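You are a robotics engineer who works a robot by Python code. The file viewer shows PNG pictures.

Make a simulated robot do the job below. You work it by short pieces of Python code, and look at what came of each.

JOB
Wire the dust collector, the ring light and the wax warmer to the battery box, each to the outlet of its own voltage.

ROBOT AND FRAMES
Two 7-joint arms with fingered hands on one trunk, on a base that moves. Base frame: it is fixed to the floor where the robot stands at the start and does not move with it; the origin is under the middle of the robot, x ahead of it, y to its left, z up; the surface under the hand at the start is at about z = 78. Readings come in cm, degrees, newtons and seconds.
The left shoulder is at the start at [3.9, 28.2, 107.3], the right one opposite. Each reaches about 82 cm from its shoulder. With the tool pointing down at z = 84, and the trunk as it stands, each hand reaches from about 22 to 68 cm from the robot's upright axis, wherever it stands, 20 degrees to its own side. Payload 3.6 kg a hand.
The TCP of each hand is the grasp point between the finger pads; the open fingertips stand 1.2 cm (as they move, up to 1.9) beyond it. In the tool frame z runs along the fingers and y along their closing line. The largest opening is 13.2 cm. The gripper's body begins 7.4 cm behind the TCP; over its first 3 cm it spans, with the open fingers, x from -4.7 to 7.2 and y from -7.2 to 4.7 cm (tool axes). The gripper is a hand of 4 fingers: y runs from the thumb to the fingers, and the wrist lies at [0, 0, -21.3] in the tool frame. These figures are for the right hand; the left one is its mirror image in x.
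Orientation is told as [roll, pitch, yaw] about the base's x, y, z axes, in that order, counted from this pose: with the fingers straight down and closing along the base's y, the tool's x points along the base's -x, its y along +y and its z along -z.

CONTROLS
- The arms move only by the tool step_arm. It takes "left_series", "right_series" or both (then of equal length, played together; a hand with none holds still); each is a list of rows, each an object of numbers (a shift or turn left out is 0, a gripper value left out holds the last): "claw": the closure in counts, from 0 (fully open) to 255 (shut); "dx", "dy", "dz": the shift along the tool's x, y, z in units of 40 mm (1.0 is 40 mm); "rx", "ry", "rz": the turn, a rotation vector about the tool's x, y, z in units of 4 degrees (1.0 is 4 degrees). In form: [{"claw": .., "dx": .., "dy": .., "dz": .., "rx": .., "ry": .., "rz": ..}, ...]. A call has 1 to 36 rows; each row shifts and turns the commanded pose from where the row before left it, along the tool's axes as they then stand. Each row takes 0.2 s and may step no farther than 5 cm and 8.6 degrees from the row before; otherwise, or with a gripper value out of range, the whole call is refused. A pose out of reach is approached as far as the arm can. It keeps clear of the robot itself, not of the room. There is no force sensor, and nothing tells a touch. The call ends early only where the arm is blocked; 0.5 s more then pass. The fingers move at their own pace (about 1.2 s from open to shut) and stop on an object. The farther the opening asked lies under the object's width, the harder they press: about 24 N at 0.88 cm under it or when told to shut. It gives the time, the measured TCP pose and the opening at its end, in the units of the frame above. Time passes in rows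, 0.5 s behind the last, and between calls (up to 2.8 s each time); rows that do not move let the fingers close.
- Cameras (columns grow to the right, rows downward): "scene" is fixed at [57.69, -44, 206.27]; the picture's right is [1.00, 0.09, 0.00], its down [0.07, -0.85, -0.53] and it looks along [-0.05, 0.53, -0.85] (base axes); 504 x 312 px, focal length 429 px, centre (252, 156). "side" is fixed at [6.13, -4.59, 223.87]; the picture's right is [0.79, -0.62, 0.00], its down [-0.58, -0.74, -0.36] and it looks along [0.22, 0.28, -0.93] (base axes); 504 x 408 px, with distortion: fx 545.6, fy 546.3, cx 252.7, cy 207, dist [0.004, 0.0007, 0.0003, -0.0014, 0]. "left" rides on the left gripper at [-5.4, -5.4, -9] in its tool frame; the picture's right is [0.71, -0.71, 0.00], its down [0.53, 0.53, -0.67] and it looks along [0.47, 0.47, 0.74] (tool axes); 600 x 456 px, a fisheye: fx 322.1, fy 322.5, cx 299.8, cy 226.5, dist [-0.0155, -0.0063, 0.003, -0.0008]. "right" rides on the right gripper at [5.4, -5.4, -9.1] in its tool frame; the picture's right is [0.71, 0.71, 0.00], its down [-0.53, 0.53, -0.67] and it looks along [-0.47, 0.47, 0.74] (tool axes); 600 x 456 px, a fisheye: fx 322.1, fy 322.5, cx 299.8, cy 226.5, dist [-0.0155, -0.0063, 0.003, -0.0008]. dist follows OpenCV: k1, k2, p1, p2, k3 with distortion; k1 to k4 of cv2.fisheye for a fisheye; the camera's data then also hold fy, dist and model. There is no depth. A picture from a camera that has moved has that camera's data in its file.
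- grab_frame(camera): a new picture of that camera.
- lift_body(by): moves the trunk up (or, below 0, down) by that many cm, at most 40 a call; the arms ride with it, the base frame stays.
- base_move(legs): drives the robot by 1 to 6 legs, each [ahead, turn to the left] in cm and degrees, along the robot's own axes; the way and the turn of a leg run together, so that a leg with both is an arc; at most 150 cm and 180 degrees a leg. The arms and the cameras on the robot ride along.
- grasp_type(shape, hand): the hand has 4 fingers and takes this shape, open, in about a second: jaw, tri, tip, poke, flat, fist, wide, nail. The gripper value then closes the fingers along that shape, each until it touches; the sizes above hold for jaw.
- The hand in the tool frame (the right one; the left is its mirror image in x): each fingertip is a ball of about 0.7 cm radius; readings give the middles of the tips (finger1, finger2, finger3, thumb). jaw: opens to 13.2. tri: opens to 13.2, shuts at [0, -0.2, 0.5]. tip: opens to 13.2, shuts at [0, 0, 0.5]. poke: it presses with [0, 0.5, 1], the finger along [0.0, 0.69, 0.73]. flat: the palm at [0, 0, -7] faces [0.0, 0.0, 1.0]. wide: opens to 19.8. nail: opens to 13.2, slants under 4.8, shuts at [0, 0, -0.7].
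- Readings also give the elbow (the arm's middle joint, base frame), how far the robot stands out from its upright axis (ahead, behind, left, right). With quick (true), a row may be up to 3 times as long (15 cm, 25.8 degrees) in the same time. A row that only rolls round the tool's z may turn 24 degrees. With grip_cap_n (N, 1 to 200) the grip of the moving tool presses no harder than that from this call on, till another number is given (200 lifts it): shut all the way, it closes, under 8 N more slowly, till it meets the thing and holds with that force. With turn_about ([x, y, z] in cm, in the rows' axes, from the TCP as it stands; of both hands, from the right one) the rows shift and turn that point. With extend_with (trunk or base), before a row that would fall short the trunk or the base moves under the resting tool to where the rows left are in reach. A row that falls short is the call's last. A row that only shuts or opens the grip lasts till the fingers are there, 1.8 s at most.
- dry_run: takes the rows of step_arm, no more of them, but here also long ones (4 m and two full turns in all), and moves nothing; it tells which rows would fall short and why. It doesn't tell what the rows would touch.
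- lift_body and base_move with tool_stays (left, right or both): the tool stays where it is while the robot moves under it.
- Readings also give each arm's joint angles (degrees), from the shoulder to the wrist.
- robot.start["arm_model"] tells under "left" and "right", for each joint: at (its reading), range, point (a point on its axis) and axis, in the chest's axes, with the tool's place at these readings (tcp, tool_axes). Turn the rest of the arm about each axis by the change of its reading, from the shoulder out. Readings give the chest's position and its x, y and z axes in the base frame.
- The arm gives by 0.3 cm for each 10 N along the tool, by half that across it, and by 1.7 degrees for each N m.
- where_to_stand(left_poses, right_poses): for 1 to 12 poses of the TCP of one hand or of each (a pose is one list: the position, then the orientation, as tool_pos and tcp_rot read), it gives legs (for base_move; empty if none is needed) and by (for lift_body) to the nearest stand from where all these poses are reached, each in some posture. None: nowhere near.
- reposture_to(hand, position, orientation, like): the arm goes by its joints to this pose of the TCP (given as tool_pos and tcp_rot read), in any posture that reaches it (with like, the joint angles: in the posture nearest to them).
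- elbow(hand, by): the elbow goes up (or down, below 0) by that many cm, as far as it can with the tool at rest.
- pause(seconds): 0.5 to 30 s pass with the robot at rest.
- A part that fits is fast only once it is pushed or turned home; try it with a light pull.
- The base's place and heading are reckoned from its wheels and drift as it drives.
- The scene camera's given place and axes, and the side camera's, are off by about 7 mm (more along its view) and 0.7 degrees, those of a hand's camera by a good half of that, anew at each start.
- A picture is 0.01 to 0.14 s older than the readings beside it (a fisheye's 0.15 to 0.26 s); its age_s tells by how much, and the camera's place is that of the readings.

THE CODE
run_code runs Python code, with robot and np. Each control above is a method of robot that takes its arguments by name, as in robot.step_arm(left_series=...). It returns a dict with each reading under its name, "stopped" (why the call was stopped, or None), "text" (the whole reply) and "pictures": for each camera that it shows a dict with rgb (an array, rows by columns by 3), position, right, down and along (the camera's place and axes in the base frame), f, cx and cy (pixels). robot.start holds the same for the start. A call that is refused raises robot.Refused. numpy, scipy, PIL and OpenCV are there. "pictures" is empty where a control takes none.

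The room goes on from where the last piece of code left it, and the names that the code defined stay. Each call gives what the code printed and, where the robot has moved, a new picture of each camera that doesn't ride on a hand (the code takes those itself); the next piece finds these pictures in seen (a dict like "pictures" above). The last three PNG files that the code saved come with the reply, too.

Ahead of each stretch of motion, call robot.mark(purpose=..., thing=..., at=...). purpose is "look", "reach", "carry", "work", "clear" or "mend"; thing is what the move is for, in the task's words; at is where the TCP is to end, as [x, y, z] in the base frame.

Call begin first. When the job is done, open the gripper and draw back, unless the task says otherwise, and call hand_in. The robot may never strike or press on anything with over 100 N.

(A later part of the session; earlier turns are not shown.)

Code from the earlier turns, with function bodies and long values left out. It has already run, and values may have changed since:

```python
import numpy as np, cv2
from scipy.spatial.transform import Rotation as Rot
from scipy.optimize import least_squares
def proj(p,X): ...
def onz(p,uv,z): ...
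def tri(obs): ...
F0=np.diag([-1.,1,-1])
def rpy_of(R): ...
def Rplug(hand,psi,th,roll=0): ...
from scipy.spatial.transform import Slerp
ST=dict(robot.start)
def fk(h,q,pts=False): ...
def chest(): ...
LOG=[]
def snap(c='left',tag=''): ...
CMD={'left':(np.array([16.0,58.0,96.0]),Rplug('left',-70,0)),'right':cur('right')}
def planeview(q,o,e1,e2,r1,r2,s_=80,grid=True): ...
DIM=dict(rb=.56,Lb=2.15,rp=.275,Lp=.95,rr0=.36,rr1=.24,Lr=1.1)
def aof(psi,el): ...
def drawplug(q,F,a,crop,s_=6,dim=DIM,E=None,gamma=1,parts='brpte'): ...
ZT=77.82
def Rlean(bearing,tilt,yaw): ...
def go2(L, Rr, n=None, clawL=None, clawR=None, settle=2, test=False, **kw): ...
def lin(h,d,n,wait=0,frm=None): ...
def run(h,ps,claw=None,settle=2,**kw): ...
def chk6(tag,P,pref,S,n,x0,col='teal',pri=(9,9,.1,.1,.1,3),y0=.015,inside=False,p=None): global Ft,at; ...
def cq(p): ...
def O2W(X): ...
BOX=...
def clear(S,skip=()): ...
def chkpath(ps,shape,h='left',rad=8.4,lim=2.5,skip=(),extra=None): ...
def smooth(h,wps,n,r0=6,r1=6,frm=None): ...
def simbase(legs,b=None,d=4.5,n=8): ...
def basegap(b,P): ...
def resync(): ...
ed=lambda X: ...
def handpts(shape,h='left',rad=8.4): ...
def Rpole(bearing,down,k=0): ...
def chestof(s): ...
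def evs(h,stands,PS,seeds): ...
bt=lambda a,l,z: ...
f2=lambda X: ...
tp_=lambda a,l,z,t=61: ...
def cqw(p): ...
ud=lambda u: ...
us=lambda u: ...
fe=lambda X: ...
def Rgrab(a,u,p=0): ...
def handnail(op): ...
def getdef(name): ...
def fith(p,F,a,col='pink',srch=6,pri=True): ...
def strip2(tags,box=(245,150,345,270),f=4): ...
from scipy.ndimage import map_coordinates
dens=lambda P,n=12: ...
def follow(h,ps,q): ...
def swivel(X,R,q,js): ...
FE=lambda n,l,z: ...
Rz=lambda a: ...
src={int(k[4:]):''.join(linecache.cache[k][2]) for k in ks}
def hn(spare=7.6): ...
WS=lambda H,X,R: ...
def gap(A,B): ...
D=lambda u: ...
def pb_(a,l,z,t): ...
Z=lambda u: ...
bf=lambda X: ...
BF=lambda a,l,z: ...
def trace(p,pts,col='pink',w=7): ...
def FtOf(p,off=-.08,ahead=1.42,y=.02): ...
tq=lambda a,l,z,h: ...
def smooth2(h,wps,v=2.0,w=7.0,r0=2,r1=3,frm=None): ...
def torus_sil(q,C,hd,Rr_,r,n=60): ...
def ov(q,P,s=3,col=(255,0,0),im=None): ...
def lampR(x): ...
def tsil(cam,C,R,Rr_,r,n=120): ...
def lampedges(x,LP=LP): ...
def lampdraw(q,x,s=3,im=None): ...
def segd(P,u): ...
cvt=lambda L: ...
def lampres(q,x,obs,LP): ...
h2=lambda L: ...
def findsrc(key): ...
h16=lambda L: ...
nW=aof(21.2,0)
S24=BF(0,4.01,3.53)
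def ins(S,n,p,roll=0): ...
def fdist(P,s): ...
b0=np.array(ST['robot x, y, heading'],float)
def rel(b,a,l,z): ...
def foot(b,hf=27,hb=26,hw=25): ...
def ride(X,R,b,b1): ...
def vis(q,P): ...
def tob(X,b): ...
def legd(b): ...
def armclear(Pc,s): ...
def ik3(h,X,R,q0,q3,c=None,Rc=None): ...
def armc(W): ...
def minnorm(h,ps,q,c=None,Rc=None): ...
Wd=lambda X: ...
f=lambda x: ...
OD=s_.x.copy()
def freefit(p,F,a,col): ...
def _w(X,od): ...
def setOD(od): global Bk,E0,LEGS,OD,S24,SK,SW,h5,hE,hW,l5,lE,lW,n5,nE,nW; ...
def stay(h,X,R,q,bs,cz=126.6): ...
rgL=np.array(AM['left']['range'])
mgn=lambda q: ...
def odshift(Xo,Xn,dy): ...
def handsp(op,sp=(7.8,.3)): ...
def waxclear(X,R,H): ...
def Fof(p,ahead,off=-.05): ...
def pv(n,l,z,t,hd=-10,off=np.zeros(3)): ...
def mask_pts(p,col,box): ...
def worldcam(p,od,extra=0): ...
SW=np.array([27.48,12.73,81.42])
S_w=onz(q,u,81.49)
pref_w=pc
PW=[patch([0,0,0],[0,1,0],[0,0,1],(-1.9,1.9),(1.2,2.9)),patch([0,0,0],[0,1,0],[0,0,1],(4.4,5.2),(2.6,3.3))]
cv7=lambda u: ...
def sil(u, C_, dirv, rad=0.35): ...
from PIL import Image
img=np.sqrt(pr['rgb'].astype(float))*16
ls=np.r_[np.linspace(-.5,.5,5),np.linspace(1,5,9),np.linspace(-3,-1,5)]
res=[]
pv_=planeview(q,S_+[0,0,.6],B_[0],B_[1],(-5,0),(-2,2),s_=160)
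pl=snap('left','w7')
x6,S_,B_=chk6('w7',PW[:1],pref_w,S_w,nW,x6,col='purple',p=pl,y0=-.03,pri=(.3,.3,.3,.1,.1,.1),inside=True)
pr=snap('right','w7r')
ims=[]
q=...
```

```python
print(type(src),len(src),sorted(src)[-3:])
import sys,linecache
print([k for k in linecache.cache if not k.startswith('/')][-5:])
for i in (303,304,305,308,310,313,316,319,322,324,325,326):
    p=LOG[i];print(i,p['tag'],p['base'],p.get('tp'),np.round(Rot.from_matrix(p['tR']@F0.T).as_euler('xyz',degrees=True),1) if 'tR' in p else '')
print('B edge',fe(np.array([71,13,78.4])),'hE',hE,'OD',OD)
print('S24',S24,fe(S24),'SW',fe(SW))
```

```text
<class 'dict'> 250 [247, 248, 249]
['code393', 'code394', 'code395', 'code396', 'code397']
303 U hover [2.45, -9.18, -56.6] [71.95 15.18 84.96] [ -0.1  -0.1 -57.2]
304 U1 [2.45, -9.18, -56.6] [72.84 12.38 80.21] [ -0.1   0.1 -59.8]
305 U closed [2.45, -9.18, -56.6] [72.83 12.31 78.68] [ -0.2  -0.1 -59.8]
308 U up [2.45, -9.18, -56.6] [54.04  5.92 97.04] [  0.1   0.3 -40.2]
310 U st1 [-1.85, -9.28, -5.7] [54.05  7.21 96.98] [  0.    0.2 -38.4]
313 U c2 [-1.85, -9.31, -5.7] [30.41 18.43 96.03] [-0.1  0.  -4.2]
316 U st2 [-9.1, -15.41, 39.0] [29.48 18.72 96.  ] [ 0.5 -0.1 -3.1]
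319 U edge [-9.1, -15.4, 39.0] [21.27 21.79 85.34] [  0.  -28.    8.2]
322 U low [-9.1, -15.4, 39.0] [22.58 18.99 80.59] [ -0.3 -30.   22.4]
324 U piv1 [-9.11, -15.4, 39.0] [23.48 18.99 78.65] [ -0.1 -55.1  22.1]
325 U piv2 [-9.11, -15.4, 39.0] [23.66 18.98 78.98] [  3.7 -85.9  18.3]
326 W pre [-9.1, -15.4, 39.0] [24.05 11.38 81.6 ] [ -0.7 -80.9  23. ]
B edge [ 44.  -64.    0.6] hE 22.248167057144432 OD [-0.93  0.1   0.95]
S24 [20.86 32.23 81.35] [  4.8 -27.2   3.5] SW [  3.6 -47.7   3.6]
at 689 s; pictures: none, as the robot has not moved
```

```python
ks=[k for k in linecache.cache if k.startswith('code')]
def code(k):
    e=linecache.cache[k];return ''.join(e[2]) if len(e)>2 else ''
hit=[k for k in ks if "'U hover'" in code(k) or "'turnedA'" in code(k) or "'W pre'" in code(k)]
print(hit,ks[0],ks[-1])
k0=int(hit[0][4:])
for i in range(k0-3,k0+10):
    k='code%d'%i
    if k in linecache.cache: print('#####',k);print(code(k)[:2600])
```

```text
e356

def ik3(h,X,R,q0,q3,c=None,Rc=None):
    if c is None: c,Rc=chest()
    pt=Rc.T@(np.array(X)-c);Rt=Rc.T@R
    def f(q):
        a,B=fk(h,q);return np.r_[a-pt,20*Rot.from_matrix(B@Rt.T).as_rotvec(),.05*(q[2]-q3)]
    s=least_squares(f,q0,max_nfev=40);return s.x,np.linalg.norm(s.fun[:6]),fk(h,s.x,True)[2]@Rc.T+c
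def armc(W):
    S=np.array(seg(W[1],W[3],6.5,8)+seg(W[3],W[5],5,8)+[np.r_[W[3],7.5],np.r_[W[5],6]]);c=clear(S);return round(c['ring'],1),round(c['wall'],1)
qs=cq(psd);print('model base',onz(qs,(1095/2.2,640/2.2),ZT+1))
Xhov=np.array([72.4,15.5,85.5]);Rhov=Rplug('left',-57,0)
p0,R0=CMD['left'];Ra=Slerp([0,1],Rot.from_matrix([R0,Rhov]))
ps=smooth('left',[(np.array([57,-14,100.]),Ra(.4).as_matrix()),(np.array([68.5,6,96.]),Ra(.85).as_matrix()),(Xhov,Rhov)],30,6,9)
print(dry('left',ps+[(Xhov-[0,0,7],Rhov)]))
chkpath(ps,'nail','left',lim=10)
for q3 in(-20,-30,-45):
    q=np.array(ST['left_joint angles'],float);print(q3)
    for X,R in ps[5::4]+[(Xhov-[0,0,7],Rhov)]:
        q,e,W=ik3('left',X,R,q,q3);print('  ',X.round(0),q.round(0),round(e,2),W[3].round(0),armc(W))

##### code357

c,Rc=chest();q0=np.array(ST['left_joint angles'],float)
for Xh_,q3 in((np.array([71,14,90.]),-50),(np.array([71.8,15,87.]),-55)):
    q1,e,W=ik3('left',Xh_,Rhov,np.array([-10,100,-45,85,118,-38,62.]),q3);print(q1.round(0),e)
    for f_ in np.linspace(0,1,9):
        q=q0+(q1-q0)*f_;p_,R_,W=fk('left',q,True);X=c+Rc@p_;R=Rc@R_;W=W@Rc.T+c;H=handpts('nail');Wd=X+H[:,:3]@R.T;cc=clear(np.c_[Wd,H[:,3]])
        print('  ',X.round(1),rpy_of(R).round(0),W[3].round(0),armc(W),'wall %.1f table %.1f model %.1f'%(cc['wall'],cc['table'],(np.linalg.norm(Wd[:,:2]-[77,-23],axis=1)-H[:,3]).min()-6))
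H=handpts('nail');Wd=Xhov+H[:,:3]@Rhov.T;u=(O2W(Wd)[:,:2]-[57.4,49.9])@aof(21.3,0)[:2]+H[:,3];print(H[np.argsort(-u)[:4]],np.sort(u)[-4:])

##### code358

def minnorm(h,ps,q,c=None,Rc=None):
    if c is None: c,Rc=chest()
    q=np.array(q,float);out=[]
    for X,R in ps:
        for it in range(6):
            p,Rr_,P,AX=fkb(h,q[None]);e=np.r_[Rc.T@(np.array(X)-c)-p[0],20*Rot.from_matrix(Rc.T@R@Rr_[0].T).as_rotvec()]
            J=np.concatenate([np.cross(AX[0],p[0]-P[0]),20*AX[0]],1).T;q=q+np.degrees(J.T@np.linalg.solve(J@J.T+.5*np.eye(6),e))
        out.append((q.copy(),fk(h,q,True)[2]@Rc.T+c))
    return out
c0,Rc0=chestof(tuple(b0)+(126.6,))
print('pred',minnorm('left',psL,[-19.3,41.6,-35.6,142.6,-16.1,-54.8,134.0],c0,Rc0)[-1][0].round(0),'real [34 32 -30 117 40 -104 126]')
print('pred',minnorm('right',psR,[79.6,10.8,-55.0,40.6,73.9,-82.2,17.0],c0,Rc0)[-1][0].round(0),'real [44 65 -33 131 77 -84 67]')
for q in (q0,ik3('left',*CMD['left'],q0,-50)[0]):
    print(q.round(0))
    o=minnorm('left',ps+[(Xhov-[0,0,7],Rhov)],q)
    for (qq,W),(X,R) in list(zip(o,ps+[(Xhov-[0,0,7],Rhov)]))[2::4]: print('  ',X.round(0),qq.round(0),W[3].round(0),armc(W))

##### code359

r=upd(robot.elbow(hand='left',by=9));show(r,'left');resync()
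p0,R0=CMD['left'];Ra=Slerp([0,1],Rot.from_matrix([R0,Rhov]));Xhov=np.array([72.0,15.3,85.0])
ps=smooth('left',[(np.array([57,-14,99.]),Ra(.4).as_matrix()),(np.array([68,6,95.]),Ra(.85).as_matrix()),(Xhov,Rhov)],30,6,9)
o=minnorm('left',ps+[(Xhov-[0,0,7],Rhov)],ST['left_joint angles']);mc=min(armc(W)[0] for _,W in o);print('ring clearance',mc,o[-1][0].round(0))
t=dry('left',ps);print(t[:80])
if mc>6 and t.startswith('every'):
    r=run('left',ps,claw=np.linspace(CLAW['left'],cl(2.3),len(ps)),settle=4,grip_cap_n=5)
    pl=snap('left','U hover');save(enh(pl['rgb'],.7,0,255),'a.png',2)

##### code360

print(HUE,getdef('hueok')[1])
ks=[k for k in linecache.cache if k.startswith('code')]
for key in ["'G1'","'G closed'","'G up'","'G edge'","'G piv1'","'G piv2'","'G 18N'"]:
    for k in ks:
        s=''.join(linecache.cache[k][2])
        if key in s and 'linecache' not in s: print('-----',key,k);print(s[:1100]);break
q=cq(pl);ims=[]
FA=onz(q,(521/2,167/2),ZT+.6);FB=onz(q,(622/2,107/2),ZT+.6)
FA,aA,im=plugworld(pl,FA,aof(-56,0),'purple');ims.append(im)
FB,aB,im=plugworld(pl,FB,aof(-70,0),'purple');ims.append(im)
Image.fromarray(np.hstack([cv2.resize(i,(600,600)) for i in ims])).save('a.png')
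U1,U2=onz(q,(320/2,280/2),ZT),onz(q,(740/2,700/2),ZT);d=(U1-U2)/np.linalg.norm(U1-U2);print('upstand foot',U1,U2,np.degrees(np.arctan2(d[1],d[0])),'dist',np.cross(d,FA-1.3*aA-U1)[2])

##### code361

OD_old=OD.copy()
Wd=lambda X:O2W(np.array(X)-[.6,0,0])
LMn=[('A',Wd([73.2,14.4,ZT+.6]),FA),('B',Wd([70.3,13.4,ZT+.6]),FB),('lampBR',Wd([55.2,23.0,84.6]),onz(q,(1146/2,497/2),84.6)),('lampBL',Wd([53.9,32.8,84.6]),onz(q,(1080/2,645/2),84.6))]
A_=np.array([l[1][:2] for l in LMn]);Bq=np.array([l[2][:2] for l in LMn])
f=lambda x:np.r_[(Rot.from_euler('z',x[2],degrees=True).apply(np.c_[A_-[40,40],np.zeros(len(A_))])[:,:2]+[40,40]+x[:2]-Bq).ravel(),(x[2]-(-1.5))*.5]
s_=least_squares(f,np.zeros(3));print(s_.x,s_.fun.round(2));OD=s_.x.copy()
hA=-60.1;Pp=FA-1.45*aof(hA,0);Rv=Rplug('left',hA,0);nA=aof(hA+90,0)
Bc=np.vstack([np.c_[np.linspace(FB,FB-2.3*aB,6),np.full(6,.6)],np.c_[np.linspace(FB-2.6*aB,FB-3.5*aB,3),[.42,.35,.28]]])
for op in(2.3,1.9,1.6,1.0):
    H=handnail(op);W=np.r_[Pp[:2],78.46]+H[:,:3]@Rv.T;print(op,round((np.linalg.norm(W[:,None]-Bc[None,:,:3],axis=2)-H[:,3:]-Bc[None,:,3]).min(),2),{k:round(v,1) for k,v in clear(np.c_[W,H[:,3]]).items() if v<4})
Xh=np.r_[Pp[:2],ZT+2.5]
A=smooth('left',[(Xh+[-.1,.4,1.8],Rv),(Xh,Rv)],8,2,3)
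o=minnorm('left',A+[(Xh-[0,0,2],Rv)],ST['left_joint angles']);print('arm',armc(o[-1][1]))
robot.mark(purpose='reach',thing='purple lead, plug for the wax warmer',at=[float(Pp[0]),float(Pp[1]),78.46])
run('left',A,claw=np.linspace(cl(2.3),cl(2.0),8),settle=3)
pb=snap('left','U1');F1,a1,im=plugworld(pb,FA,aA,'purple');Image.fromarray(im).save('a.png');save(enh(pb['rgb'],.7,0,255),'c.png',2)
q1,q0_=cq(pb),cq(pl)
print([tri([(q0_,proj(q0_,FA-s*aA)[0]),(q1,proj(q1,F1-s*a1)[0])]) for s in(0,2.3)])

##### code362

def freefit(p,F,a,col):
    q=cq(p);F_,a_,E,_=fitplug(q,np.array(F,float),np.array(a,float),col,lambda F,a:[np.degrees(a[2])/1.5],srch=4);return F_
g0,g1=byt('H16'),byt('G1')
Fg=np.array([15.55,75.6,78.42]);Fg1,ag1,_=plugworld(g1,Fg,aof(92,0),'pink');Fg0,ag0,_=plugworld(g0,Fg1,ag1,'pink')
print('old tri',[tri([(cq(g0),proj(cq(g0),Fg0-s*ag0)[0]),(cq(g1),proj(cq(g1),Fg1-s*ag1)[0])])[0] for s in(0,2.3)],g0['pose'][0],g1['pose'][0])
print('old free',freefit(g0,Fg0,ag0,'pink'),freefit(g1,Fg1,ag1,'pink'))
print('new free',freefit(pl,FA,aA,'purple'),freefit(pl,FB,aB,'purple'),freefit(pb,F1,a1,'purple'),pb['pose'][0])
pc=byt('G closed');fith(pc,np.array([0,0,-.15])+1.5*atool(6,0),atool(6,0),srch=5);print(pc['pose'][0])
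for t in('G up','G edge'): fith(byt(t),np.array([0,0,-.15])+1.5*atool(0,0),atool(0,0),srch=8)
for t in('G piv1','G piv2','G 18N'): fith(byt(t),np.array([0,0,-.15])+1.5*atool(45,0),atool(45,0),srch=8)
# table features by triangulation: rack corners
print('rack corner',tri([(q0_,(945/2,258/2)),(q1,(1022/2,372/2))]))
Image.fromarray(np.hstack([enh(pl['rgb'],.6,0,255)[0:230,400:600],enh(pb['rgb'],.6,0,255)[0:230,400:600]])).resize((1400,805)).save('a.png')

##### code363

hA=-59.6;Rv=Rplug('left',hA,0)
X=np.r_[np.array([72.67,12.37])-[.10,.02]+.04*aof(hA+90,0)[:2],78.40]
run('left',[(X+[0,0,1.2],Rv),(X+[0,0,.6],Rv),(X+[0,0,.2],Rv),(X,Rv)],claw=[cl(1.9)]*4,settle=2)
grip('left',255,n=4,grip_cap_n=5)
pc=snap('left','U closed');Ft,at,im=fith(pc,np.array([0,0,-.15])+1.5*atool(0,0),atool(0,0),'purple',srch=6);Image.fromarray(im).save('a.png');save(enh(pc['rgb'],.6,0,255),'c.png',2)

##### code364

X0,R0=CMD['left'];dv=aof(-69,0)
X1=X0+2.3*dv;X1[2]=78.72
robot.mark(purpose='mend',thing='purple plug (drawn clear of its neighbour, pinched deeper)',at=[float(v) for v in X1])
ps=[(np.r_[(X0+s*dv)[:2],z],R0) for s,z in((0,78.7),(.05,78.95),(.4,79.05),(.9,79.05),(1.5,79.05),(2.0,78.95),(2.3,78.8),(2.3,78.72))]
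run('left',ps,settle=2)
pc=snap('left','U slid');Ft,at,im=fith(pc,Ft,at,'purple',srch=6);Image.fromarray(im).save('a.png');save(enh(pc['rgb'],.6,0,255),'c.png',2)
at 689 s; pictures: none, as the robot has not moved
```

```python
psc=snap('scene');psd=snap('side')
a=np.array(Image.fromarray(psc['rgb']).crop((200,140,330,250)).resize((780,660),Image.BICUBIC))
b=np.array(Image.fromarray(psd['rgb']).crop((290,150,420,260)).resize((780,660),Image.BICUBIC))
Image.fromarray(np.hstack([a,b])).save('a.png')
b3=np.array(ST['robot x, y, heading']);print(b3,legd(b3),ST['stands out'],ST['trunk travel left (down, up)'])
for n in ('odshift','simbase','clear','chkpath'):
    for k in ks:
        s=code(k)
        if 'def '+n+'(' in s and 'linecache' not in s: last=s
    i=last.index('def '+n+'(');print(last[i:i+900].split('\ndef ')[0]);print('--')
```

```text
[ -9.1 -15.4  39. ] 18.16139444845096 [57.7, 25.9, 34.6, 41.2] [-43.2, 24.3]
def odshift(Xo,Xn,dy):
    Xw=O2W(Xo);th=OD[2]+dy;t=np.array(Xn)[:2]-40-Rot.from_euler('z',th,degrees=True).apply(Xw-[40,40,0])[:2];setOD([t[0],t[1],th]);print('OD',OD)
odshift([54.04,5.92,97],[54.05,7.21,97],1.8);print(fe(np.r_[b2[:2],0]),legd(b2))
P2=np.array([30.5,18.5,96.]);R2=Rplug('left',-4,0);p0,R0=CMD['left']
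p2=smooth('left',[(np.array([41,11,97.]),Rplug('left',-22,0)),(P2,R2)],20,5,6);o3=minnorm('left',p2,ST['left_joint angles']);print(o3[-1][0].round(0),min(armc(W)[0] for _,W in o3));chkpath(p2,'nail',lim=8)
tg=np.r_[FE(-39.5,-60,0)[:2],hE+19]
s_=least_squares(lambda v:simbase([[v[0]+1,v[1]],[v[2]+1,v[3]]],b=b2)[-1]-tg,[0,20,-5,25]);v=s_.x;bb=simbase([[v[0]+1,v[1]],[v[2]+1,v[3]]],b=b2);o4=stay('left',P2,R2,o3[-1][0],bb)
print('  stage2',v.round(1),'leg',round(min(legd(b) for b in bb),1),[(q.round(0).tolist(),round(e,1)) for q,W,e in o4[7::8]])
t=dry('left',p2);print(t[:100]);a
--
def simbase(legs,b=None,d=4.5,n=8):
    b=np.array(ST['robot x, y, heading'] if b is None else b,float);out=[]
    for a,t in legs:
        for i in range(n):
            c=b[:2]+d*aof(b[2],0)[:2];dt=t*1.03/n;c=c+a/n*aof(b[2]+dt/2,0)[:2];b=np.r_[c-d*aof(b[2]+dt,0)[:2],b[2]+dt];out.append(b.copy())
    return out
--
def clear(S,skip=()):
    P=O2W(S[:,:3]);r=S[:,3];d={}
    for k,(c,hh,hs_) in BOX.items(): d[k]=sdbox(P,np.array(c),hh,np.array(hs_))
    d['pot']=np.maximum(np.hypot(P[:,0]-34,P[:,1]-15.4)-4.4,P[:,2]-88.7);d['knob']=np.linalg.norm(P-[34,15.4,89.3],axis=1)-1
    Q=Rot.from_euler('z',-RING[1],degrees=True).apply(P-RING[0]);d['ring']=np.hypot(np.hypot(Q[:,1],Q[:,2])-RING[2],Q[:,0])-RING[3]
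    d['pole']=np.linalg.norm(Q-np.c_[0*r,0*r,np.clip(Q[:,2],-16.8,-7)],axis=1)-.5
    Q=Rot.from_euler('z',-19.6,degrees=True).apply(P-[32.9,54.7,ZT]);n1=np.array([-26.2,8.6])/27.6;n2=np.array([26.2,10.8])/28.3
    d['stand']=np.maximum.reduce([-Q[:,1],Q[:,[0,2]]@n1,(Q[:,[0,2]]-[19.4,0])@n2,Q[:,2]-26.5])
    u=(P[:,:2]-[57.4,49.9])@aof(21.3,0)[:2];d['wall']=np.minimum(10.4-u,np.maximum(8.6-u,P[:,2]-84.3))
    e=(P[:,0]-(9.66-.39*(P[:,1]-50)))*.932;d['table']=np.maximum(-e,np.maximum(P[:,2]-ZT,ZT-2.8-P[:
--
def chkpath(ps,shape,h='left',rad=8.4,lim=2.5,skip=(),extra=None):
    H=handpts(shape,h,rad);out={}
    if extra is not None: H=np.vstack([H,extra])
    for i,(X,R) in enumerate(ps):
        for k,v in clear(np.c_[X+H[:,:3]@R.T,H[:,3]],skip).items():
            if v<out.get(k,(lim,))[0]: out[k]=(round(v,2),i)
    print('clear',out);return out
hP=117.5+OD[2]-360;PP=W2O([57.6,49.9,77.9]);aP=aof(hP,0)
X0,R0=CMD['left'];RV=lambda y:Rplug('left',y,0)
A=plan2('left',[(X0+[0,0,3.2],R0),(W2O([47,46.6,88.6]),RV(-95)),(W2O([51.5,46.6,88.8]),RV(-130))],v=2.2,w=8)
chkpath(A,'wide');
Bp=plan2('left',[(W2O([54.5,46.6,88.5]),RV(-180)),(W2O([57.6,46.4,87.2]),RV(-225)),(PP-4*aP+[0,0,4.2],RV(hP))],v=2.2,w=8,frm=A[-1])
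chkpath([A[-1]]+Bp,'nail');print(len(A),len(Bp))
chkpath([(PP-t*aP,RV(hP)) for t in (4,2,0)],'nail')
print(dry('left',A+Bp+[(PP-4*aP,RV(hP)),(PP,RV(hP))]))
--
at 689 s; pictures: a.png
```

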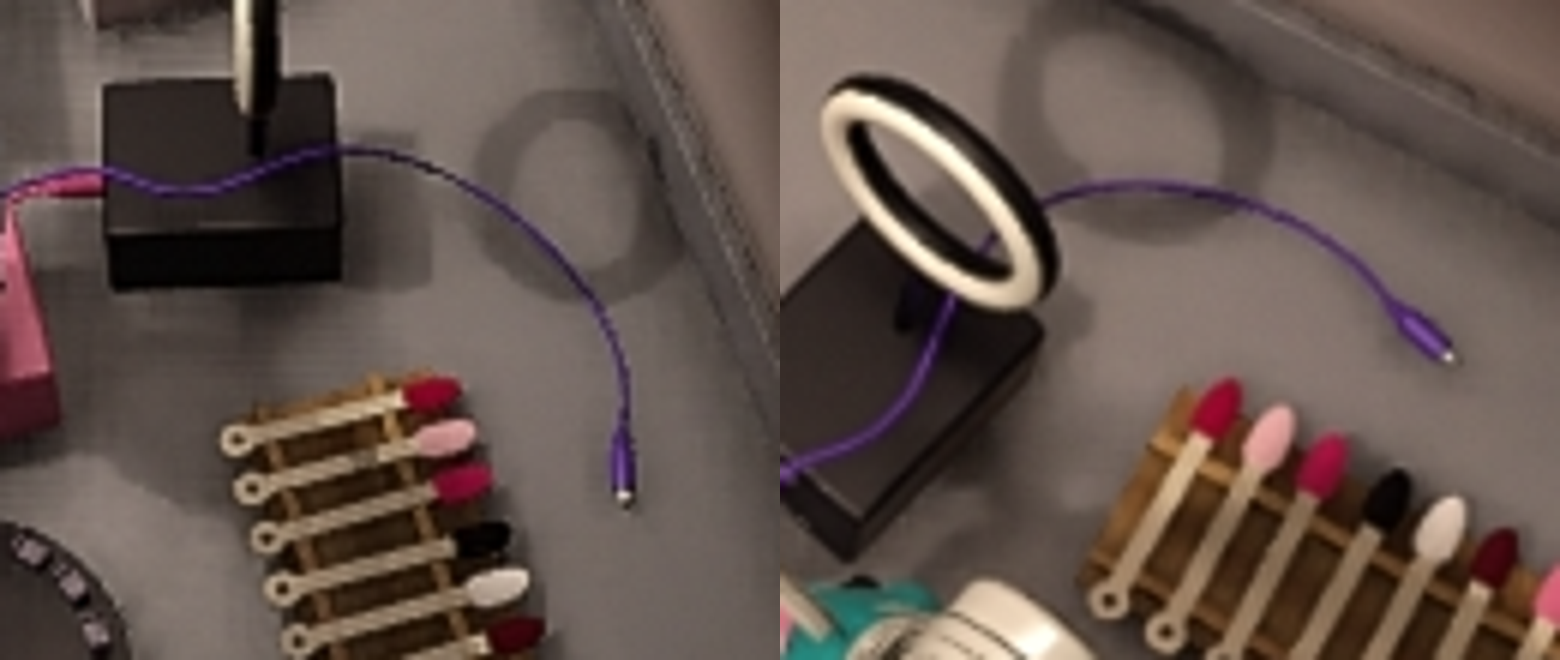

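```python
qs,qd=cqw(psc),cqw(psd)
u6=lambda o,u:np.array(o)+np.array(u)/6-.42
Fs,Bs=onz(qs,u6((200,140),(623,488)),ZT+.6),onz(qs,u6((200,140),(622,432)),ZT+.6)
Fd,Bd=onz(qd,u6((290,150),(663,350)),ZT+.6),onz(qd,u6((290,150),(622,315)),ZT+.6)
hd=lambda d:np.degrees(np.arctan2(d[1],d[0]))
print(Fs,Bs,hd(Fs-Bs),Fd,Bd,hd(Fd-Bd),fe(Fs),fe(Fd))
print('rack tips',[tri([(qs,u6((200,140),a)),(qd,u6((290,150),b))]) for a,b in(((460,388),(452,380)),((474,432),(505,405)),((492,477),(560,437)),((510,532),(622,468)))])
print('cord',[tri([(qs,u6((200,140),a)),(qd,u6((290,150),b))]) for a,b in(((623,488),(663,350)),)])
print(BOX)
# retreat
X0,R0=CMD['left'];zt=R0[:,2]
Xn=X0+B_.T@[.3,-.03,.06]
back=[(Xn-zt*d+[0,0,z],R0) for d,z in((.4,-.08),(1.1,-.22),(2,-.3),(3.1,0),(4.3,.5),(5.5,1.2),(6.5,2),(7.2,2.7),(7.5,3))]
print([waxclear(X,R,handsp(4.2)) for X,R in [(Xn,R0)]+back])
print([fe(X).tolist() for X,R in back])
```

```text
[71.68 12.11 78.42] [71.51 15.37 78.42] -87.08538511569368 [71.82 12.02 78.42] [71.49 14.51 78.42] -82.47900518263876 [ 44.2 -65.1   0.6] [ 44.4 -65.2   0.6]
rack tips [(array([62.62, 16.84, 79.02]), [[0.1, -0.1], [-0.0, 0.2]]), (array([63.59, 14.3 , 79.25]), [[0.3, -0.3], [-0.0, 0.5]]), (array([64.63, 11.65, 79.32]), [[0.1, -0.0], [-0.0, 0.1]]), (array([65.82,  8.71, 79.32]), [[0.2, -0.2], [-0.0, 0.4]])]
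cord [(array([71.65, 11.97, 78.77]), [[0.0, -0.0], [-0.0, 0.0]])]
{'bat': ([np.float64(27.875976267503415), np.float64(35.97000545078094), np.float64(81.27)], 15.3, [6.35, 8.8, 3.45]), 'ringbox': ([48.5, 27.4, 81.275], 7, [6.3, 4.75, 3.45]), 'dust': ([42.9, 47, 81.47500000000001], 24.6, [6.25, 6.85, 3.65]), 'wax': ([33.9, 15.4, 81.275], 20.5, [6.3, 5.35, 3.45]), 'rack': ([59.5, 6, 79.32], 18, [7.5, 10, 2]), 'dial': ([39, -2.5, 79.32], 18, [6.5, 10, 3])}
[(np.float64(0.8), np.float64(1.51), np.float64(0.34)), (np.float64(1.17), np.float64(1.9), np.float64(0.52)), (np.float64(1.83), np.float64(2.58), np.float64(0.8)), (np.float64(2.71), np.float64(3.45), np.float64(1.22)), (np.float64(3.89), np.float64(4.52), np.float64(1.9)), (np.float64(5.24), np.float64(5.68), np.float64(2.97)), (np.float64(6.7), np.float64(6.85), np.float64(4.13)), (np.float64(8.04), np.float64(7.82), np.float64(5.11)), (np.float64(9.06), np.float64(8.58), np.float64(5.8)), (np.float64(9.5), np.float64(8.92), np.float64(6.12))]
[[1.7, -47.7, 3.6], [1.0, -47.7, 3.6], [0.1, -47.7, 3.8], [-1.0, -47.6, 4.3], [-2.1, -47.6, 5.1], [-3.3, -47.6, 6.1], [-4.3, -47.6, 7.1], [-4.9, -47.6, 8.0], [-5.2, -47.6, 8.4]]
at 689 s; pictures: none, as the robot has not moved
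```

```python
FBw=O2W(np.array([71.75,12.05,ZT+.6]));hBw=-85-OD[2]
PBo=np.array([71.75,12.05,ZT+.6])-1.45*aof(-85,0)
q0=np.array(ST['left_joint angles'],float);c,Rc=chest()
qb=minnorm('left',back,q0,c,Rc)[-1][0];print('back',qb.round(0))
up=np.array([0,0,11.]);c1,Rc1=chestof(tuple(b3)+(126.6,));print(c,c1,Rot.from_matrix(Rc1@Rc.T).as_rotvec(degrees=True))
print('range',rgL.tolist())
Xb=back[-1][0]+up
for tg in ((-28,-58,-56),(-28,-60,-50),(-28,-60,-62),(-28,-61,-42)):
  tgt=np.r_[FE(tg[0],tg[1],0)[:2],tg[2]]
  s_=least_squares(lambda v:simbase([[v[0],v[1]],[v[2],v[3]]],b=b3)[-1]-tgt,[3,-40,8,-50]);v=s_.x;bs=simbase([[v[0],v[1]],[v[2],v[3]]],b=b3)
  print(tg,'legs',v.round(1),'leg',round(min(legd(b) for b in bs),1))
  for pk,yw in (((33,36,100),-10),((28,42,100),-10)):
    Xp=rel(b3,*pk);Rp=Rplug('left',b3[2]+yw,0)
    ps=smooth('left',[(Xp,Rp)],20,4,5,frm=(Xb,R0));o=minnorm('left',ps,qb,c1,Rc1);qp=o[-1][0]
    X2,R2=ride(Xp,Rp,b3,bs[-1]);c2,Rc2=chestof(tuple(bs[-1])+(126.6,));Rh=Rplug('left',-85,0);Xh=np.r_[PBo[:2],85]
    for q3 in (None,-55):
        qq=qp if q3 is None else ik3('left',X2,R2,qp,q3,c2,Rc2)[0]
        p2=smooth('left',[(np.array([67,6,95.]),Rplug('left',-81,0)),(Xh,Rh),(Xh-[0,0,6.7],Rh)],24,4,5,frm=(X2,R2));o2=minnorm('left',p2,qq,c2,Rc2)
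        print('   ',pk,'park q',qq.round(0),'X2',X2.round(0),'end',o2[-1][0].round(0),'mgn %.0f'%min(mgn(q) for q,W in o+o2),'ring',min(armc(W)[0] for _,W in o2),'wall',min(armc(W)[1] for _,W in o2))
```

```text
back [ -9.   3. -50. 119. -48. -43. 130.]
[ -8.54 -14.98 115.54] [ -8.92 -15.26 126.6 ] [ 0.4  -0.53 -0.18]
range [[-66.0, 170.0], [-23.0, 147.0], [-147.0, 147.0], [2.0, 144.0], [-164.0, 164.0], [-115.0, 115.0], [-172.0, 172.0]]
(-28, -58, -56) legs [  7.1 -40.6   4.3 -51.6] leg 6.1
    (33, 36, 100) park q [  16.   26.    8.  128.   38. -140.  101.] X2 [ 50. -16. 100.] end [ -9.  43.  29.  67.  43. -84.  22.] mgn -25 ring -1.4 wall 3.9
    (33, 36, 100) park q [ 45.  85. -55. 129.  82. -79. 135.] X2 [ 50. -16. 100.] end [ 16.  87. -76.  68. 120. -34.  30.] mgn -25 ring 10.3 wall 3.9
    (28, 42, 100) park q [   3.   39.   15.  132.   54. -133.  103.] X2 [ 53.  -8. 100.] end [-11.  46.  24.  67.  48. -81.  25.] mgn -18 ring -1.9 wall 3.9
    (28, 42, 100) park q [ 36. 103. -55. 134.  85. -66. 125.] X2 [ 53.  -8. 100.] end [ 16.  87. -76.  68. 120. -34.  30.] mgn -18 ring 10.3 wall 3.9
(-28, -60, -50) legs [  5.1 -38.1   7.6 -48.3] leg 7.3
    (33, 36, 100) park q [  16.   26.    8.  128.   38. -140.  101.] X2 [ 52. -13. 100.] end [ -3.  44.  22.  65.  43. -83.  22.] mgn -25 ring -1.3 wall 3.9
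    (33, 36, 100) park q [ 45.  85. -55. 129.  82. -79. 135.] X2 [ 52. -13. 100.] end [ 18.  82. -68.  66. 108. -41.  34.] mgn -25 ring 8.3 wall 3.9
    (28, 42, 100) park q [   3.   39.   15.  132.   54. -133.  103.] X2 [ 53.  -5. 100.] end [ -4.  48.  16.  65.  48. -81.  24.] mgn -18 ring -1.6 wall 3.9
    (28, 42, 100) park q [ 36. 103. -55. 134.  85. -66. 125.] X2 [ 53.  -5. 100.] end [ 19.  82. -69.  66. 109. -41.  33.] mgn -18 ring 8.3 wall 3.9
(-28, -60, -62) legs [  5.7 -43.8   6.6 -54.3] leg 7.6
    (33, 36, 100) park q [  16.   26.    8.  128.   38. -140.  101.] X2 [ 50. -23. 100.] end [-19.  39.  40.  70.  43. -84.  18.] mgn -25 ring -0.2 wall 3.9
    (33, 36, 100) park q [ 45.  85. -55. 129.  82. -79. 135.] X2 [ 50. -23. 100.] end [ 18.  92. -97.  71. 156. -23.   5.] mgn -25 ring 13.6 wall 3.9
    (28, 42, 100) park q [   3.   39.   15.  132.   54. -133.  103.] X2 [ 53. -16. 100.] end [-22.  42.  35.  70.  48. -81.  21.] mgn -18 ring -0.7 wall 3.9
    (28, 42, 100) park q [ 36. 103. -55. 134.  85. -66. 125.] X2 [ 53. -16. 100.] end [ 18.  92. -97.  71. 156. -23.   5.] mgn -18 ring 13.6 wall 3.9
(-28, -61, -42) legs [  3.4 -34.4   9.9 -44.2] leg 7.8
    (33, 36, 100) park q [  16.   26.    8.  128.   38. -140.  101.] X2 [ 52.  -7. 100.] end [  9.  45.  10.  59.  42. -82.  21.] mgn -25 ring -1.1 wall 3.9
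    (33, 36, 100) park q [ 45.  85. -55. 129.  82. -79. 135.] X2 [ 52.  -7. 100.] end [ 26.  73. -62.  60.  96. -51.  34.] mgn -25 ring 4.5 wall 3.9
    (28, 42, 100) park q [   3.   39.   15.  132.   54. -133.  103.] X2 [ 52.   1. 100.] end [  9.  48.   5.  59.  47. -80.  24.] mgn -18 ring -1.2 wall 4.0
    (28, 42, 100) park q [ 36. 103. -55. 134.  85. -66. 125.] X2 [ 52.   1. 100.] end [ 26.  73. -62.  60.  96. -51.  34.] mgn -18 ring 4.5 wall 4.0
at 689 s; pictures: none, as the robot has not moved
```

```python
def trip(P2,h2,mid,P1,h1,tg,q3=None,show_=True):
    P2=np.array(P2,float);P1=np.array(P1,float);R2=Rplug('left',h2,0);R1=Rplug('left',h1,0)
    ps=smooth('left',[(P2,R2)],14,4,5,frm=(Xb,R0));o=minnorm('left',ps,qb,c1,Rc1);q=o[-1][0];log=[q.round(0)];M=[mgn(q) for q,W in o];RC=[]
    if q3 is not None: q=ik3('left',P2,R2,q,q3,c1,Rc1)[0];log.append(q.round(0))
    b=b3;L=[]
    for k,(T,X,R) in enumerate(((mid,P2,R2),(tg,P1,R1))):
        tgt=np.r_[FE(T[0],T[1],0)[:2],T[2]]
        s_=least_squares(lambda v:np.r_[simbase([[v[0],v[1]],[v[2],v[3]]],b=b)[-1]-tgt,.02*(v[1]-v[3])],[3,-20,3,-25]);v=s_.x;bs=simbase([[v[0],v[1]],[v[2],v[3]]],b=b);L.append((v.round(1).tolist(),round(min(legd(b_) for b_ in bs),1)))
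        o=stay('left',X,R,q,bs);q=o[-1][0];log.append(q.round(0));M+=[mgn(x[0]) for x in o];RC+=[armc(x[1])[0] for x in o];b=bs[-1];cc,Rcc=chestof(tuple(b)+(126.6,))
        if k==0: ps=smooth('left',[((P2+P1)/2+[-1,-2,.5],Rplug('left',(h1+h2)/2,0)),(P1,R1)],16,4,5,frm=(P2,R2))
        else: ps=smooth('left',[(np.array([66.5,9,93.]),Rplug('left',-76,0)),(Xh,Rh),(Xh-[0,0,6.7],Rh)],22,4,5,frm=(P1,R1))
        o=minnorm('left',ps,q,cc,Rcc);q=o[-1][0];log.append(q.round(0));M+=[mgn(x[0]) for x in o];RC+=[armc(x[1])[0] for x in o]
    print(L,'mgn %.0f ring %.1f'%(min(M),min(RC)))
    if show_: print(np.array(log))
trip((29.5,16,96),-5,(-33,-60,-6),(54,6,97),-45,(-28,-60,-58))
trip((29.5,16,96),-5,(-33,-60,-6),(54,6,97),-45,(-28,-60,-58),q3=-60)
trip((29.5,14,97),-10,(-33,-60,-8),(54,6,97),-50,(-28,-60,-62))
```

```text
[([-3.0, -21.8, 11.1, -21.8], 6.9), ([1.8, -25.2, 1.3, -25.2], 7.3)] mgn -26 ring -0.4
[[  56.   -9.  -20.   61.   17. -110.   86.]
 [   6.   11.    4.  137.   18. -141.  102.]
 [  46.   16.  -10.   76.   26. -116.   72.]
 [ -18.   22.   51.  136.   41. -134.   80.]
 [ -13.   40.   37.   69.   40.  -85.   18.]]
[([-3.0, -21.8, 11.1, -21.8], 6.9), ([1.8, -25.2, 1.3, -25.2], 7.3)] mgn 5 ring 9.5
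[[  56.   -9.  -20.   61.   17. -110.   86.]
 [  71.    9.  -60.   62.   65.  -92.  107.]
 [  25.   72.  -40.  138.   68.  -91.  155.]
 [  60.   41.  -53.   77.   70.  -93.   93.]
 [  -8.  134.  -57.  137.   85.  -15.  129.]
 [   6.   89.  -69.   70.  124.  -31.   26.]]
[([-2.7, -22.8, 10.8, -22.8], 7.3), ([1.7, -26.2, 1.1, -26.2], 7.9)] mgn -29 ring 0.1
[[  56.  -11.  -21.   63.   18. -111.   84.]
 [   7.   10.    3.  139.   18. -144.  101.]
 [  44.   18.   -9.   79.   27. -117.   68.]
 [ -23.   20.   57.  137.   44. -133.   74.]
 [ -18.   38.   43.   70.   40.  -85.   16.]]
at 689 s; pictures: none, as the robot has not moved
```

```python
tgt=np.r_[FE(-28,-60,0)[:2],-60]
s_=least_squares(lambda v:simbase([[v[0],v[1]],[v[2],v[3]]],b=b3)[-1]-tgt,[3,-40,8,-50]);v=s_.x;bs=simbase([[v[0],v[1]],[v[2],v[3]]],b=b3);print(v.round(1),min(legd(b) for b in bs),bs[-1])
c2,Rc2=chestof(tuple(bs[-1])+(126.6,))
print('elbow now',fk('left',qb,True)[2][3]@Rc1.T+c1)
for q3a in (None,-60,-70):
  qa=qb if q3a is None else ik3('left',Xb,R0,qb,q3a,c1,Rc1)[0]
  print('start',qa.round(0),(fk('left',qa,True)[2][3]@Rc1.T+c1).round(0))
  for pk,yw in (((44,26,97),-15),((38,36,97),-15),((30,44,97),-15)):
    Xp=rel(b3,*pk);Rp=Rplug('left',b3[2]+yw,0)
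    ps=smooth('left',[(Xp,Rp)],20,4,5,frm=(Xb,R0));o=minnorm('left',ps,qa,c1,Rc1);qp=o[-1][0]
    X2,R2=ride(Xp,Rp,b3,bs[-1])
    for q3 in ((-45,-55) if q3a is None else (None,)):
        qq,_,W0=(qp,0,fk('left',qp,True)[2]@Rc2.T+c2) if q3 is None else ik3('left',X2,R2,qp,q3,c2,Rc2)
        p2=smooth('left',[(np.array([67,6,95.]),Rplug('left',-81,0)),(Xh,Rh),(Xh-[0,0,6.7],Rh)],24,4,5,frm=(X2,R2));o2=minnorm('left',p2,qq,c2,Rc2)
        print('   ',pk,'park',qp.round(0),'elb z %.0f->%.0f'%(o[-1][1][3][2],W0[3][2]),'X2',X2.round(0),'end',o2[-1][0].round(0),'mgn %.0f'%min(mgn(q) for q,W in o+o2),'ring',min(armc(W)[0] for _,W in o2),'ride',min(armc(np.array([ride(w,np.eye(3),bs[-1],b)[0] for w in W0]))[0] for b in bs))
```

```text
[  5.6 -42.8   6.8 -53.3] 7.501759581224622 [  2.89 -10.57 -60.  ]
elbow now [-27.9    5.19  95.61]
start [ -9.   3. -50. 119. -48. -43. 130.] [-28.   5.  96.]
    (44, 26, 97) park [  31.   15.   -6.  103.   24. -129.   98.] elb z 102->115 X2 [ 47. -36.  97.] end [ -0.  90. -66.  71. 127. -30.  24.] mgn -14 ring 11.5 ride 5.3
    (44, 26, 97) park [  31.   15.   -6.  103.   24. -129.   98.] elb z 102->118 X2 [ 47. -36.  97.] end [ 10.  91. -81.  71. 137. -27.  18.] mgn -14 ring 12.5 ride 7.3
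    (38, 36, 97) park [  19.   32.   -1.  115.   41. -127.   99.] elb z 103->121 X2 [ 53. -25.  97.] end [  6.  90. -75.  71. 133. -28.  20.] mgn -12 ring 12.1 ride 7.3
    (38, 36, 97) park [  19.   32.   -1.  115.   41. -127.   99.] elb z 103->123 X2 [ 53. -25.  97.] end [ 14.  91. -86.  71. 141. -26.  16.] mgn -12 ring 12.7 ride 10.0
    (30, 44, 97) park [  -0.   50.    8.  125.   58. -116.   99.] elb z 107->130 X2 [ 56. -15.  97.] end [  9.  91. -79.  71. 136. -27.  19.] mgn -2 ring 12.4 ride 9.9
    (30, 44, 97) park [  -0.   50.    8.  125.   58. -116.   99.] elb z 107->131 X2 [ 56. -15.  97.] end [ 14.  91. -87.  71. 141. -25.  15.] mgn -2 ring 12.7 ride 9.9
start [  4.  13. -60. 119. -49. -57. 147.] [-26.  14.  96.]
    (44, 26, 97) park [  34.   28.  -18.  104.   43. -121.  113.] elb z 105->105 X2 [ 47. -36.  97.] end [-21.  46.  29.  70.  52. -79.  23.] mgn -11 ring -1.0 ride 7.3
    (38, 36, 97) park [  21.   49.  -14.  116.   58. -113.  112.] elb z 108->108 X2 [ 53. -25.  97.] end [-23.  52.  21.  69.  60. -73.  27.] mgn 2 ring -0.9 ride 0.7
    (30, 44, 97) park [ -1.  74.  -6. 125.  72. -93. 110.] elb z 118->118 X2 [ 56. -15.  97.] end [-26.  59.  11.  69.  70. -66.  31.] mgn -2 ring 0.1 ride 4.2
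start [ 17.  20. -70. 119. -47. -69. 158.] [-22.  20.  98.]
    (44, 26, 97) park [  40.   41.  -32.  104.   58. -109.  123.] elb z 110->110 X2 [ 47. -36.  97.] end [-25.  56.  15.  69.  65. -69.  30.] mgn 5 ring -0.5 ride 4.3
    (38, 36, 97) park [ 29.  65. -32. 116.  71. -96. 121.] elb z 116->116 X2 [ 53. -25.  97.] end [-27.  68.  -2.  69.  82. -56.  34.] mgn 5 ring 2.8 ride 3.4
    (30, 44, 97) park [ 15.  93. -33. 126.  81. -71. 115.] elb z 128->128 X2 [ 56. -15.  97.] end [  3.  90. -70.  71. 130. -29.  22.] mgn -3 ring 11.8 ride 9.9
at 689 s; pictures: none, as the robot has not moved
```

```python
for pk,yw,tl in (((44,36,97),-15,20),((42,40,97),-10,25),((38,44,97),-10,25),((38,44,97),10,25),((42,40,95),0,20)):
    Xp=rel(b3,*pk);Rp=Rplug('left',b3[2]+yw,tl)
    ps=smooth('left',[(Xp,Rp)],20,4,5,frm=(Xb,R0));o=minnorm('left',ps,qb,c1,Rc1);qp=o[-1][0]
    X2,R2=ride(Xp,Rp,b3,bs[-1])
    for q3 in (-40,-50):
        qq,_,W0=ik3('left',X2,R2,qp,q3,c2,Rc2)
        p2=smooth('left',[(np.array([67,6,95.]),Rplug('left',-81,4)),(Xh,Rh),(Xh-[0,0,6.7],Rh)],24,4,5,frm=(X2,R2));o2=minnorm('left',p2,qq,c2,Rc2)
        print(pk,yw,tl,'park',qp.round(0),qq.round(0),'elb z %.0f->%.0f'%(o[-1][1][3][2],W0[3][2]),'X2',X2.round(0),'end',o2[-1][0].round(0),'mgn %.0f %.0f'%(min(mgn(q) for q,W in o),min(mgn(q) for q,W in o2)),'ring',min(armc(W)[0] for _,W in o2),'ride',min(armc(np.array([ride(w,np.eye(3),bs[-1],b)[0] for w in W0]))[0] for b in bs))
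    chkpath([ride(Xp,Rp,b3,b) for b in [b3]+bs],'nail',lim=10)
```

```text
(44, 36, 97) -15 20 park [ 16.  42.  -5. 116.  46. -99. 102.] [ 31.  73. -40. 117.  63. -69. 123.] elb z 105->120 X2 [ 56. -31.  97.] end [  8.  90. -78.  71. 135. -27.  19.] mgn 9 19 ring 12.3 ride 6.2
(44, 36, 97) -15 20 park [ 16.  42.  -5. 116.  46. -99. 102.] [ 38.  77. -50. 117.  65. -64. 126.] elb z 105->122 X2 [ 56. -31.  97.] end [ 14.  91. -87.  71. 141. -25.  15.] mgn 9 18 ring 12.7 ride 8.9
clear {'bat': (9.03, 6), 'pot': (5.05, 8), 'ring': (1.2, 9), 'pole': (7.56, 8), 'knob': (6.82, 9), 'wax': (9.03, 9), 'ringbox': (9.92, 9)}
(42, 40, 97) -10 25 park [  6.  50.  -1. 120.  48. -89. 106.] [ 24.  84. -40. 121.  61. -57. 129.] elb z 107->123 X2 [ 59. -27.  97.] end [ 10.  91. -81.  71. 137. -26.  18.] mgn 7 18 ring 12.5 ride 8.7
(42, 40, 97) -10 25 park [  6.  50.  -1. 120.  48. -89. 106.] [ 31.  87. -50. 121.  61. -52. 132.] elb z 107->126 X2 [ 59. -27.  97.] end [ 15.  91. -88.  71. 142. -25.  15.] mgn 7 18 ring 12.8 ride 8.7
clear {'bat': (8.24, 6), 'pot': (4.26, 9), 'ring': (0.42, 10), 'pole': (5.64, 9), 'ringbox': (8.83, 10), 'wax': (8.28, 9), 'knob': (8.28, 9)}
(38, 44, 97) -10 25 park [ -6.  60.   3. 123.  56. -79. 106.] [ 15.  96. -40. 124.  64. -44. 128.] elb z 111->129 X2 [ 60. -21.  97.] end [ 10.  91. -82.  71. 137. -26.  18.] mgn 3 19 ring 12.5 ride 7.6
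(38, 44, 97) -10 25 park [ -6.  60.   3. 123.  56. -79. 106.] [ 24.  98. -50. 125.  63. -41. 130.] elb z 111->130 X2 [ 60. -21.  97.] end [ 15.  91. -88.  71. 142. -25.  15.] mgn 3 18 ring 12.8 ride 7.6
clear {'bat': (8.24, 7), 'pot': (5.14, 10), 'ring': (-0.74, 9), 'pole': (5.27, 10), 'ringbox': (8.59, 10), 'wax': (8.55, 10), 'knob': (9.45, 10)}
(38, 44, 97) 10 25 park [ -1.  40.  10. 127.  36. -99. 114.] [ 18.  92. -40. 128.  53. -57. 155.] elb z 103->127 X2 [ 60. -21.  97.] end [ 11.  91. -83.  71. 138. -26.  17.] mgn 3 15 ring 12.5 ride 9.6
(38, 44, 97) 10 25 park [ -1.  40.  10. 127.  36. -99. 114.] [ 26.  94. -50. 128.  52. -54. 158.] elb z 103->128 X2 [ 60. -21.  97.] end [ 15.  91. -89.  71. 142. -25.  15.] mgn 3 14 ring 12.8 ride 9.6
clear {'bat': (8.24, 7), 'pot': (4.26, 10), 'ring': (0.3, 9), 'pole': (5.57, 10), 'wax': (8.24, 10), 'knob': (6.83, 10), 'ringbox': (9.08, 10)}
(42, 40, 95) 0 20 park [   9.   39.    1.  117.   38. -100.  109.] [ 25.  77. -40. 118.  58. -67. 138.] elb z 103->120 X2 [ 59. -27.  95.] end [  9.  91. -79.  71. 136. -27.  19.] mgn 8 19 ring 12.4 ride 7.1
(42, 40, 95) 0 20 park [   9.   39.    1.  117.   38. -100.  109.] [ 32.  81. -50. 119.  59. -62. 141.] elb z 103->123 X2 [ 59. -27.  95.] end [ 14.  91. -87.  71. 141. -25.  15.] mgn 8 18 ring 12.7 ride 8.2
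clear {'bat': (7.03, 6), 'pot': (3.05, 9), 'ring': (0.66, 10), 'pole': (4.78, 9), 'wax': (7.03, 9), 'knob': (6.32, 9), 'ringbox': (8.39, 10)}
at 689 s; pictures: none, as the robot has not moved
```

```python
Hn=handpts('nail','left',8.4)
def hclear(X,R): 
    d=clear(np.c_[X+Hn[:,:3]@R.T,Hn[:,3]]);k=min(d,key=d.get);return d[k],k
for cz in (126.6,131,135):
  c1,Rc1=chestof(tuple(b3)+(cz,));c2,Rc2=chestof(tuple(bs[-1])+(cz,));Xb=back[-1][0]+[0,0,cz-115.6]
  for pk,yw,tl in (((42,22,98),-15,20),((38,30,98),-15,20),((32,36,98),-15,15),((38,30,99),-25,28)):
    Xp=rel(b3,*pk);Rp=Rplug('left',b3[2]+yw,tl)
    ps=smooth('left',[(Xp,Rp)],20,4,5,frm=(Xb,R0));o=minnorm('left',ps,qb,c1,Rc1);qp=o[-1][0]
    X2,R2=ride(Xp,Rp,b3,bs[-1])
    qq,_,W0=ik3('left',X2,R2,qp,-40,c2,Rc2)
    p2=smooth('left',[(np.array([67,6,95.]),Rplug('left',-81,4)),(Xh,Rh),(Xh-[0,0,6.7],Rh)],24,4,5,frm=(X2,R2));o2=minnorm('left',p2,qq,c2,Rc2)
    hc=min(hclear(*ride(Xp,Rp,b3,b)) for b in bs)
    print(cz,pk,yw,tl,'park',qp.round(0),'elb z %.0f->%.0f'%(o[-1][1][3][2],W0[3][2]),'X2',X2.round(0),'end',o2[-1][0].round(0),'mgn %.0f %.0f'%(min(mgn(q) for q,W in o),min(mgn(q) for q,W in o2)),'ring',min(armc(W)[0] for _,W in o2),'ride',min(armc(np.array([ride(w,np.eye(3),bs[-1],b)[0] for w in W0]))[0] for b in bs),'hand %.1f %s'%hc)
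```

```text
126.6 (42, 22, 98) -15 20 park [  20.   14.  -11.  124.   19. -117.  103.] elb z 99->111 X2 [ 43. -36.  98.] end [-27.  65.   3.  69.  77. -60.  33.] mgn -2 8 ring 1.7 ride 2.7 hand 6.1 pot
126.6 (38, 30, 98) -15 20 park [  11.   30.   -5.  132.   35. -113.  105.] elb z 100->118 X2 [ 48. -28.  98.] end [  9.  91. -79.  71. 136. -27.  19.] mgn 2 8 ring 12.4 ride 4.8 hand 4.8 knob
126.6 (32, 36, 98) -15 15 park [   0.   41.    4.  137.   49. -111.  106.] elb z 103->126 X2 [ 50. -20.  98.] end [ 11.  91. -82.  71. 138. -26.  17.] mgn -2 6 ring 12.5 ride 12.6 hand 5.5 knob
126.6 (38, 30, 99) -25 28 park [  7.  45.  -8. 135.  47. -93. 105.] elb z 105->121 X2 [ 48. -28.  99.] end [ 10.  91. -82.  71. 137. -26.  18.] mgn 3 7 ring 12.5 ride 7.6 hand 4.4 knob
131 (42, 22, 98) -15 20 park [  16.   17.  -15.  120.   20. -108.  105.] elb z 103->112 X2 [ 43. -36.  98.] end [-19.  64. -10.  60.  82. -53.  29.] mgn 7 11 ring 5.0 ride 5.0 hand 6.1 pot
131 (38, 30, 98) -15 20 park [   7.   33.  -10.  128.   34. -102.  107.] elb z 105->119 X2 [ 48. -28.  98.] end [ -2.  80. -59.  61. 121. -32.  23.] mgn 7 12 ring 10.9 ride 6.0 hand 4.8 knob
131 (32, 36, 98) -15 15 park [ -4.  45.  -3. 133.  45. -99. 107.] elb z 109->126 X2 [ 50. -20.  98.] end [  0.  81. -64.  61. 125. -31.  21.] mgn 1 9 ring 11.4 ride 12.7 hand 5.5 knob
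131 (38, 30, 99) -25 28 park [  4.  49. -15. 131.  44. -82. 106.] elb z 110->121 X2 [ 48. -28.  99.] end [ -0.  80. -63.  61. 124. -31.  22.] mgn 6 10 ring 11.3 ride 8.3 hand 4.4 knob
135 (42, 22, 98) -15 20 park [ 13.  20. -19. 116.  20. -99. 106.] elb z 107->114 X2 [ 43. -36.  98.] end [-11.  60. -18.  48.  86. -49.  22.] mgn 16 15 ring 7.3 ride 6.9 hand 6.1 pot
135 (38, 30, 98) -15 20 park [  4.  36. -15. 124.  32. -92. 108.] elb z 110->120 X2 [ 48. -28.  98.] end [ -6.  67. -41.  48. 106. -40.  21.] mgn 11 16 ring 9.5 ride 7.6 hand 4.8 knob
135 (32, 36, 98) -15 15 park [ -6.  48. -10. 129.  42. -89. 108.] elb z 114->127 X2 [ 50. -20.  98.] end [ -3.  69. -49.  48. 113. -37.  20.] mgn 4 14 ring 10.1 ride 12.9 hand 5.5 knob
135 (38, 30, 99) -25 28 park [  3.  51. -21. 126.  40. -73. 107.] elb z 115->122 X2 [ 48. -28.  99.] end [ -4.  69. -48.  48. 112. -38.  20.] mgn 10 14 ring 10.0 ride 9.1 hand 4.4 knob
at 689 s; pictures: none, as the robot has not moved
```

```python
XR0,RR0=CMD['right'];HRj=handpts('jaw','right',.6)
def sees(X,R,P,H,cam=(5.4,-5.4,-9.1)):
    C=X+R@cam;W=X+H[:,:3]@R.T;d=(P-C)/np.linalg.norm(P-C);s=(W-C)@d;m=s>2.5
    return round(float((np.linalg.norm(W-C-s[:,None]*d,axis=1)-H[:,3])[m].min()),1),(B_@(C-S_)).round(1),round(float(np.degrees(np.arccos(d@R@[-.47,.47,.74]))))
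XRp=rel(b3,35,-27,104);RRp=Rlean(-20+(39-b0[2]),4,-132+(39-b0[2]));print(b0,XRp,rpy_of(RRp),rpy_of(RR0))
for X in ([29,7,94],[28,5,94],[29.5,3,94],[31,0,94]):
    for f in(0,.3):
        R=Slerp([0,1],Rot.from_matrix([RR0,RRp]))(f).as_matrix();print(X,f,sees(np.array(X,float),R,S_,HRj))
X1=np.array([28.5,5,94.]);R1=Slerp([0,1],Rot.from_matrix([RR0,RRp]))(.2).as_matrix()
psR=smooth('right',[(XR0+[-.2,-.6,3.2],RR0),(np.array([32.5,11.5,94]),RR0),(X1,R1)],14,3,4)
chkpath(psR[4:],'jaw','right',rad=.6,lim=5)
for q_,W in minnorm('right',psR,ST['right_joint angles'])[1::4]: print(q_.round(0),W[3].round(0))
n0=6
L=[((X0+Xn)/2,R0)]+[(Xn,R0)]*(n0-1)+back;Rr=[(XR0,RR0)]*n0+psR
go2(L,Rr,test=True)
Ho=handsp(4.2);print([round(float((np.linalg.norm((Rr[i][0]+HRj[:,:3]@Rr[i][1].T)[:,None]-(L[min(i,len(L)-1)][0]+Ho[:,:3]@R0.T)[None],axis=2)-HRj[:,3:]-Ho[None,:,3]).min()),1) for i in range(len(Rr))])
```

```text
[-2.96 -0.29 29.1 ] [ 35.09 -14.36 104.  ] [   3.71    1.5  -122.05] [ -12.08   18.52 -123.98]
[29, 7, 94] 0 (3.3, array([-1.2, -2.1, 23.8]), 27)
[29, 7, 94] 0.3 (3.6, array([-0.9, -0.8, 23.3]), 30)
[28, 5, 94] 0 (3.8, array([-2.9, -3.6, 23.8]), 31)
[28, 5, 94] 0.3 (4.1, array([-2.6, -2.3, 23.3]), 34)
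[29.5, 3, 94] 0 (4.2, array([-2.2, -6. , 23.8]), 36)
[29.5, 3, 94] 0.3 (4.5, array([-1.9, -4.7, 23.3]), 40)
[31, 0, 94] 0 (4.7, array([-2. , -9.4, 23.8]), 43)
[31, 0, 94] 0.3 (5.1, array([-1.7, -8.1, 23.3]), 47)
clear {'pot': (3.44, 0), 'knob': (2.19, 0)}
[ 67.  27. -56.  83.  64. -77. 133.] [ 38. -21. 107.]
[ 67.  32. -54.  96.  66. -83. 140.] [ 40. -23. 108.]
[ 64.  37. -54. 110.  66. -88. 149.] [ 41. -25. 107.]
[ 63.  38. -54. 116.  67. -91. 153.] [ 41. -26. 107.]
every row is in reach
left fingertips at the last pose, as now bent (base frame): [[21.4, 10.3, 93.5], [18.3, 10.2, 86.4], [18.0, 9.0, 78.9], [19.0, 8.3, 86.4]]
right fingertips at the last pose, as now bent (base frame): [[28.8, 5.6, 93.6], [28.9, 4.9, 93.4], [28.2, 4.8, 93.3], [28.1, 5.4, 93.6]]
[4.9, 4.7, 4.7, 4.7, 4.7, 4.7, 5.2, 6.1, 7.3, 8.2, 8.5, 8.5, 7.8, 7.0, 6.4, 6.1, 6.0, 6.0, 6.1, 6.1]
at 689 s; pictures: scene, side
```

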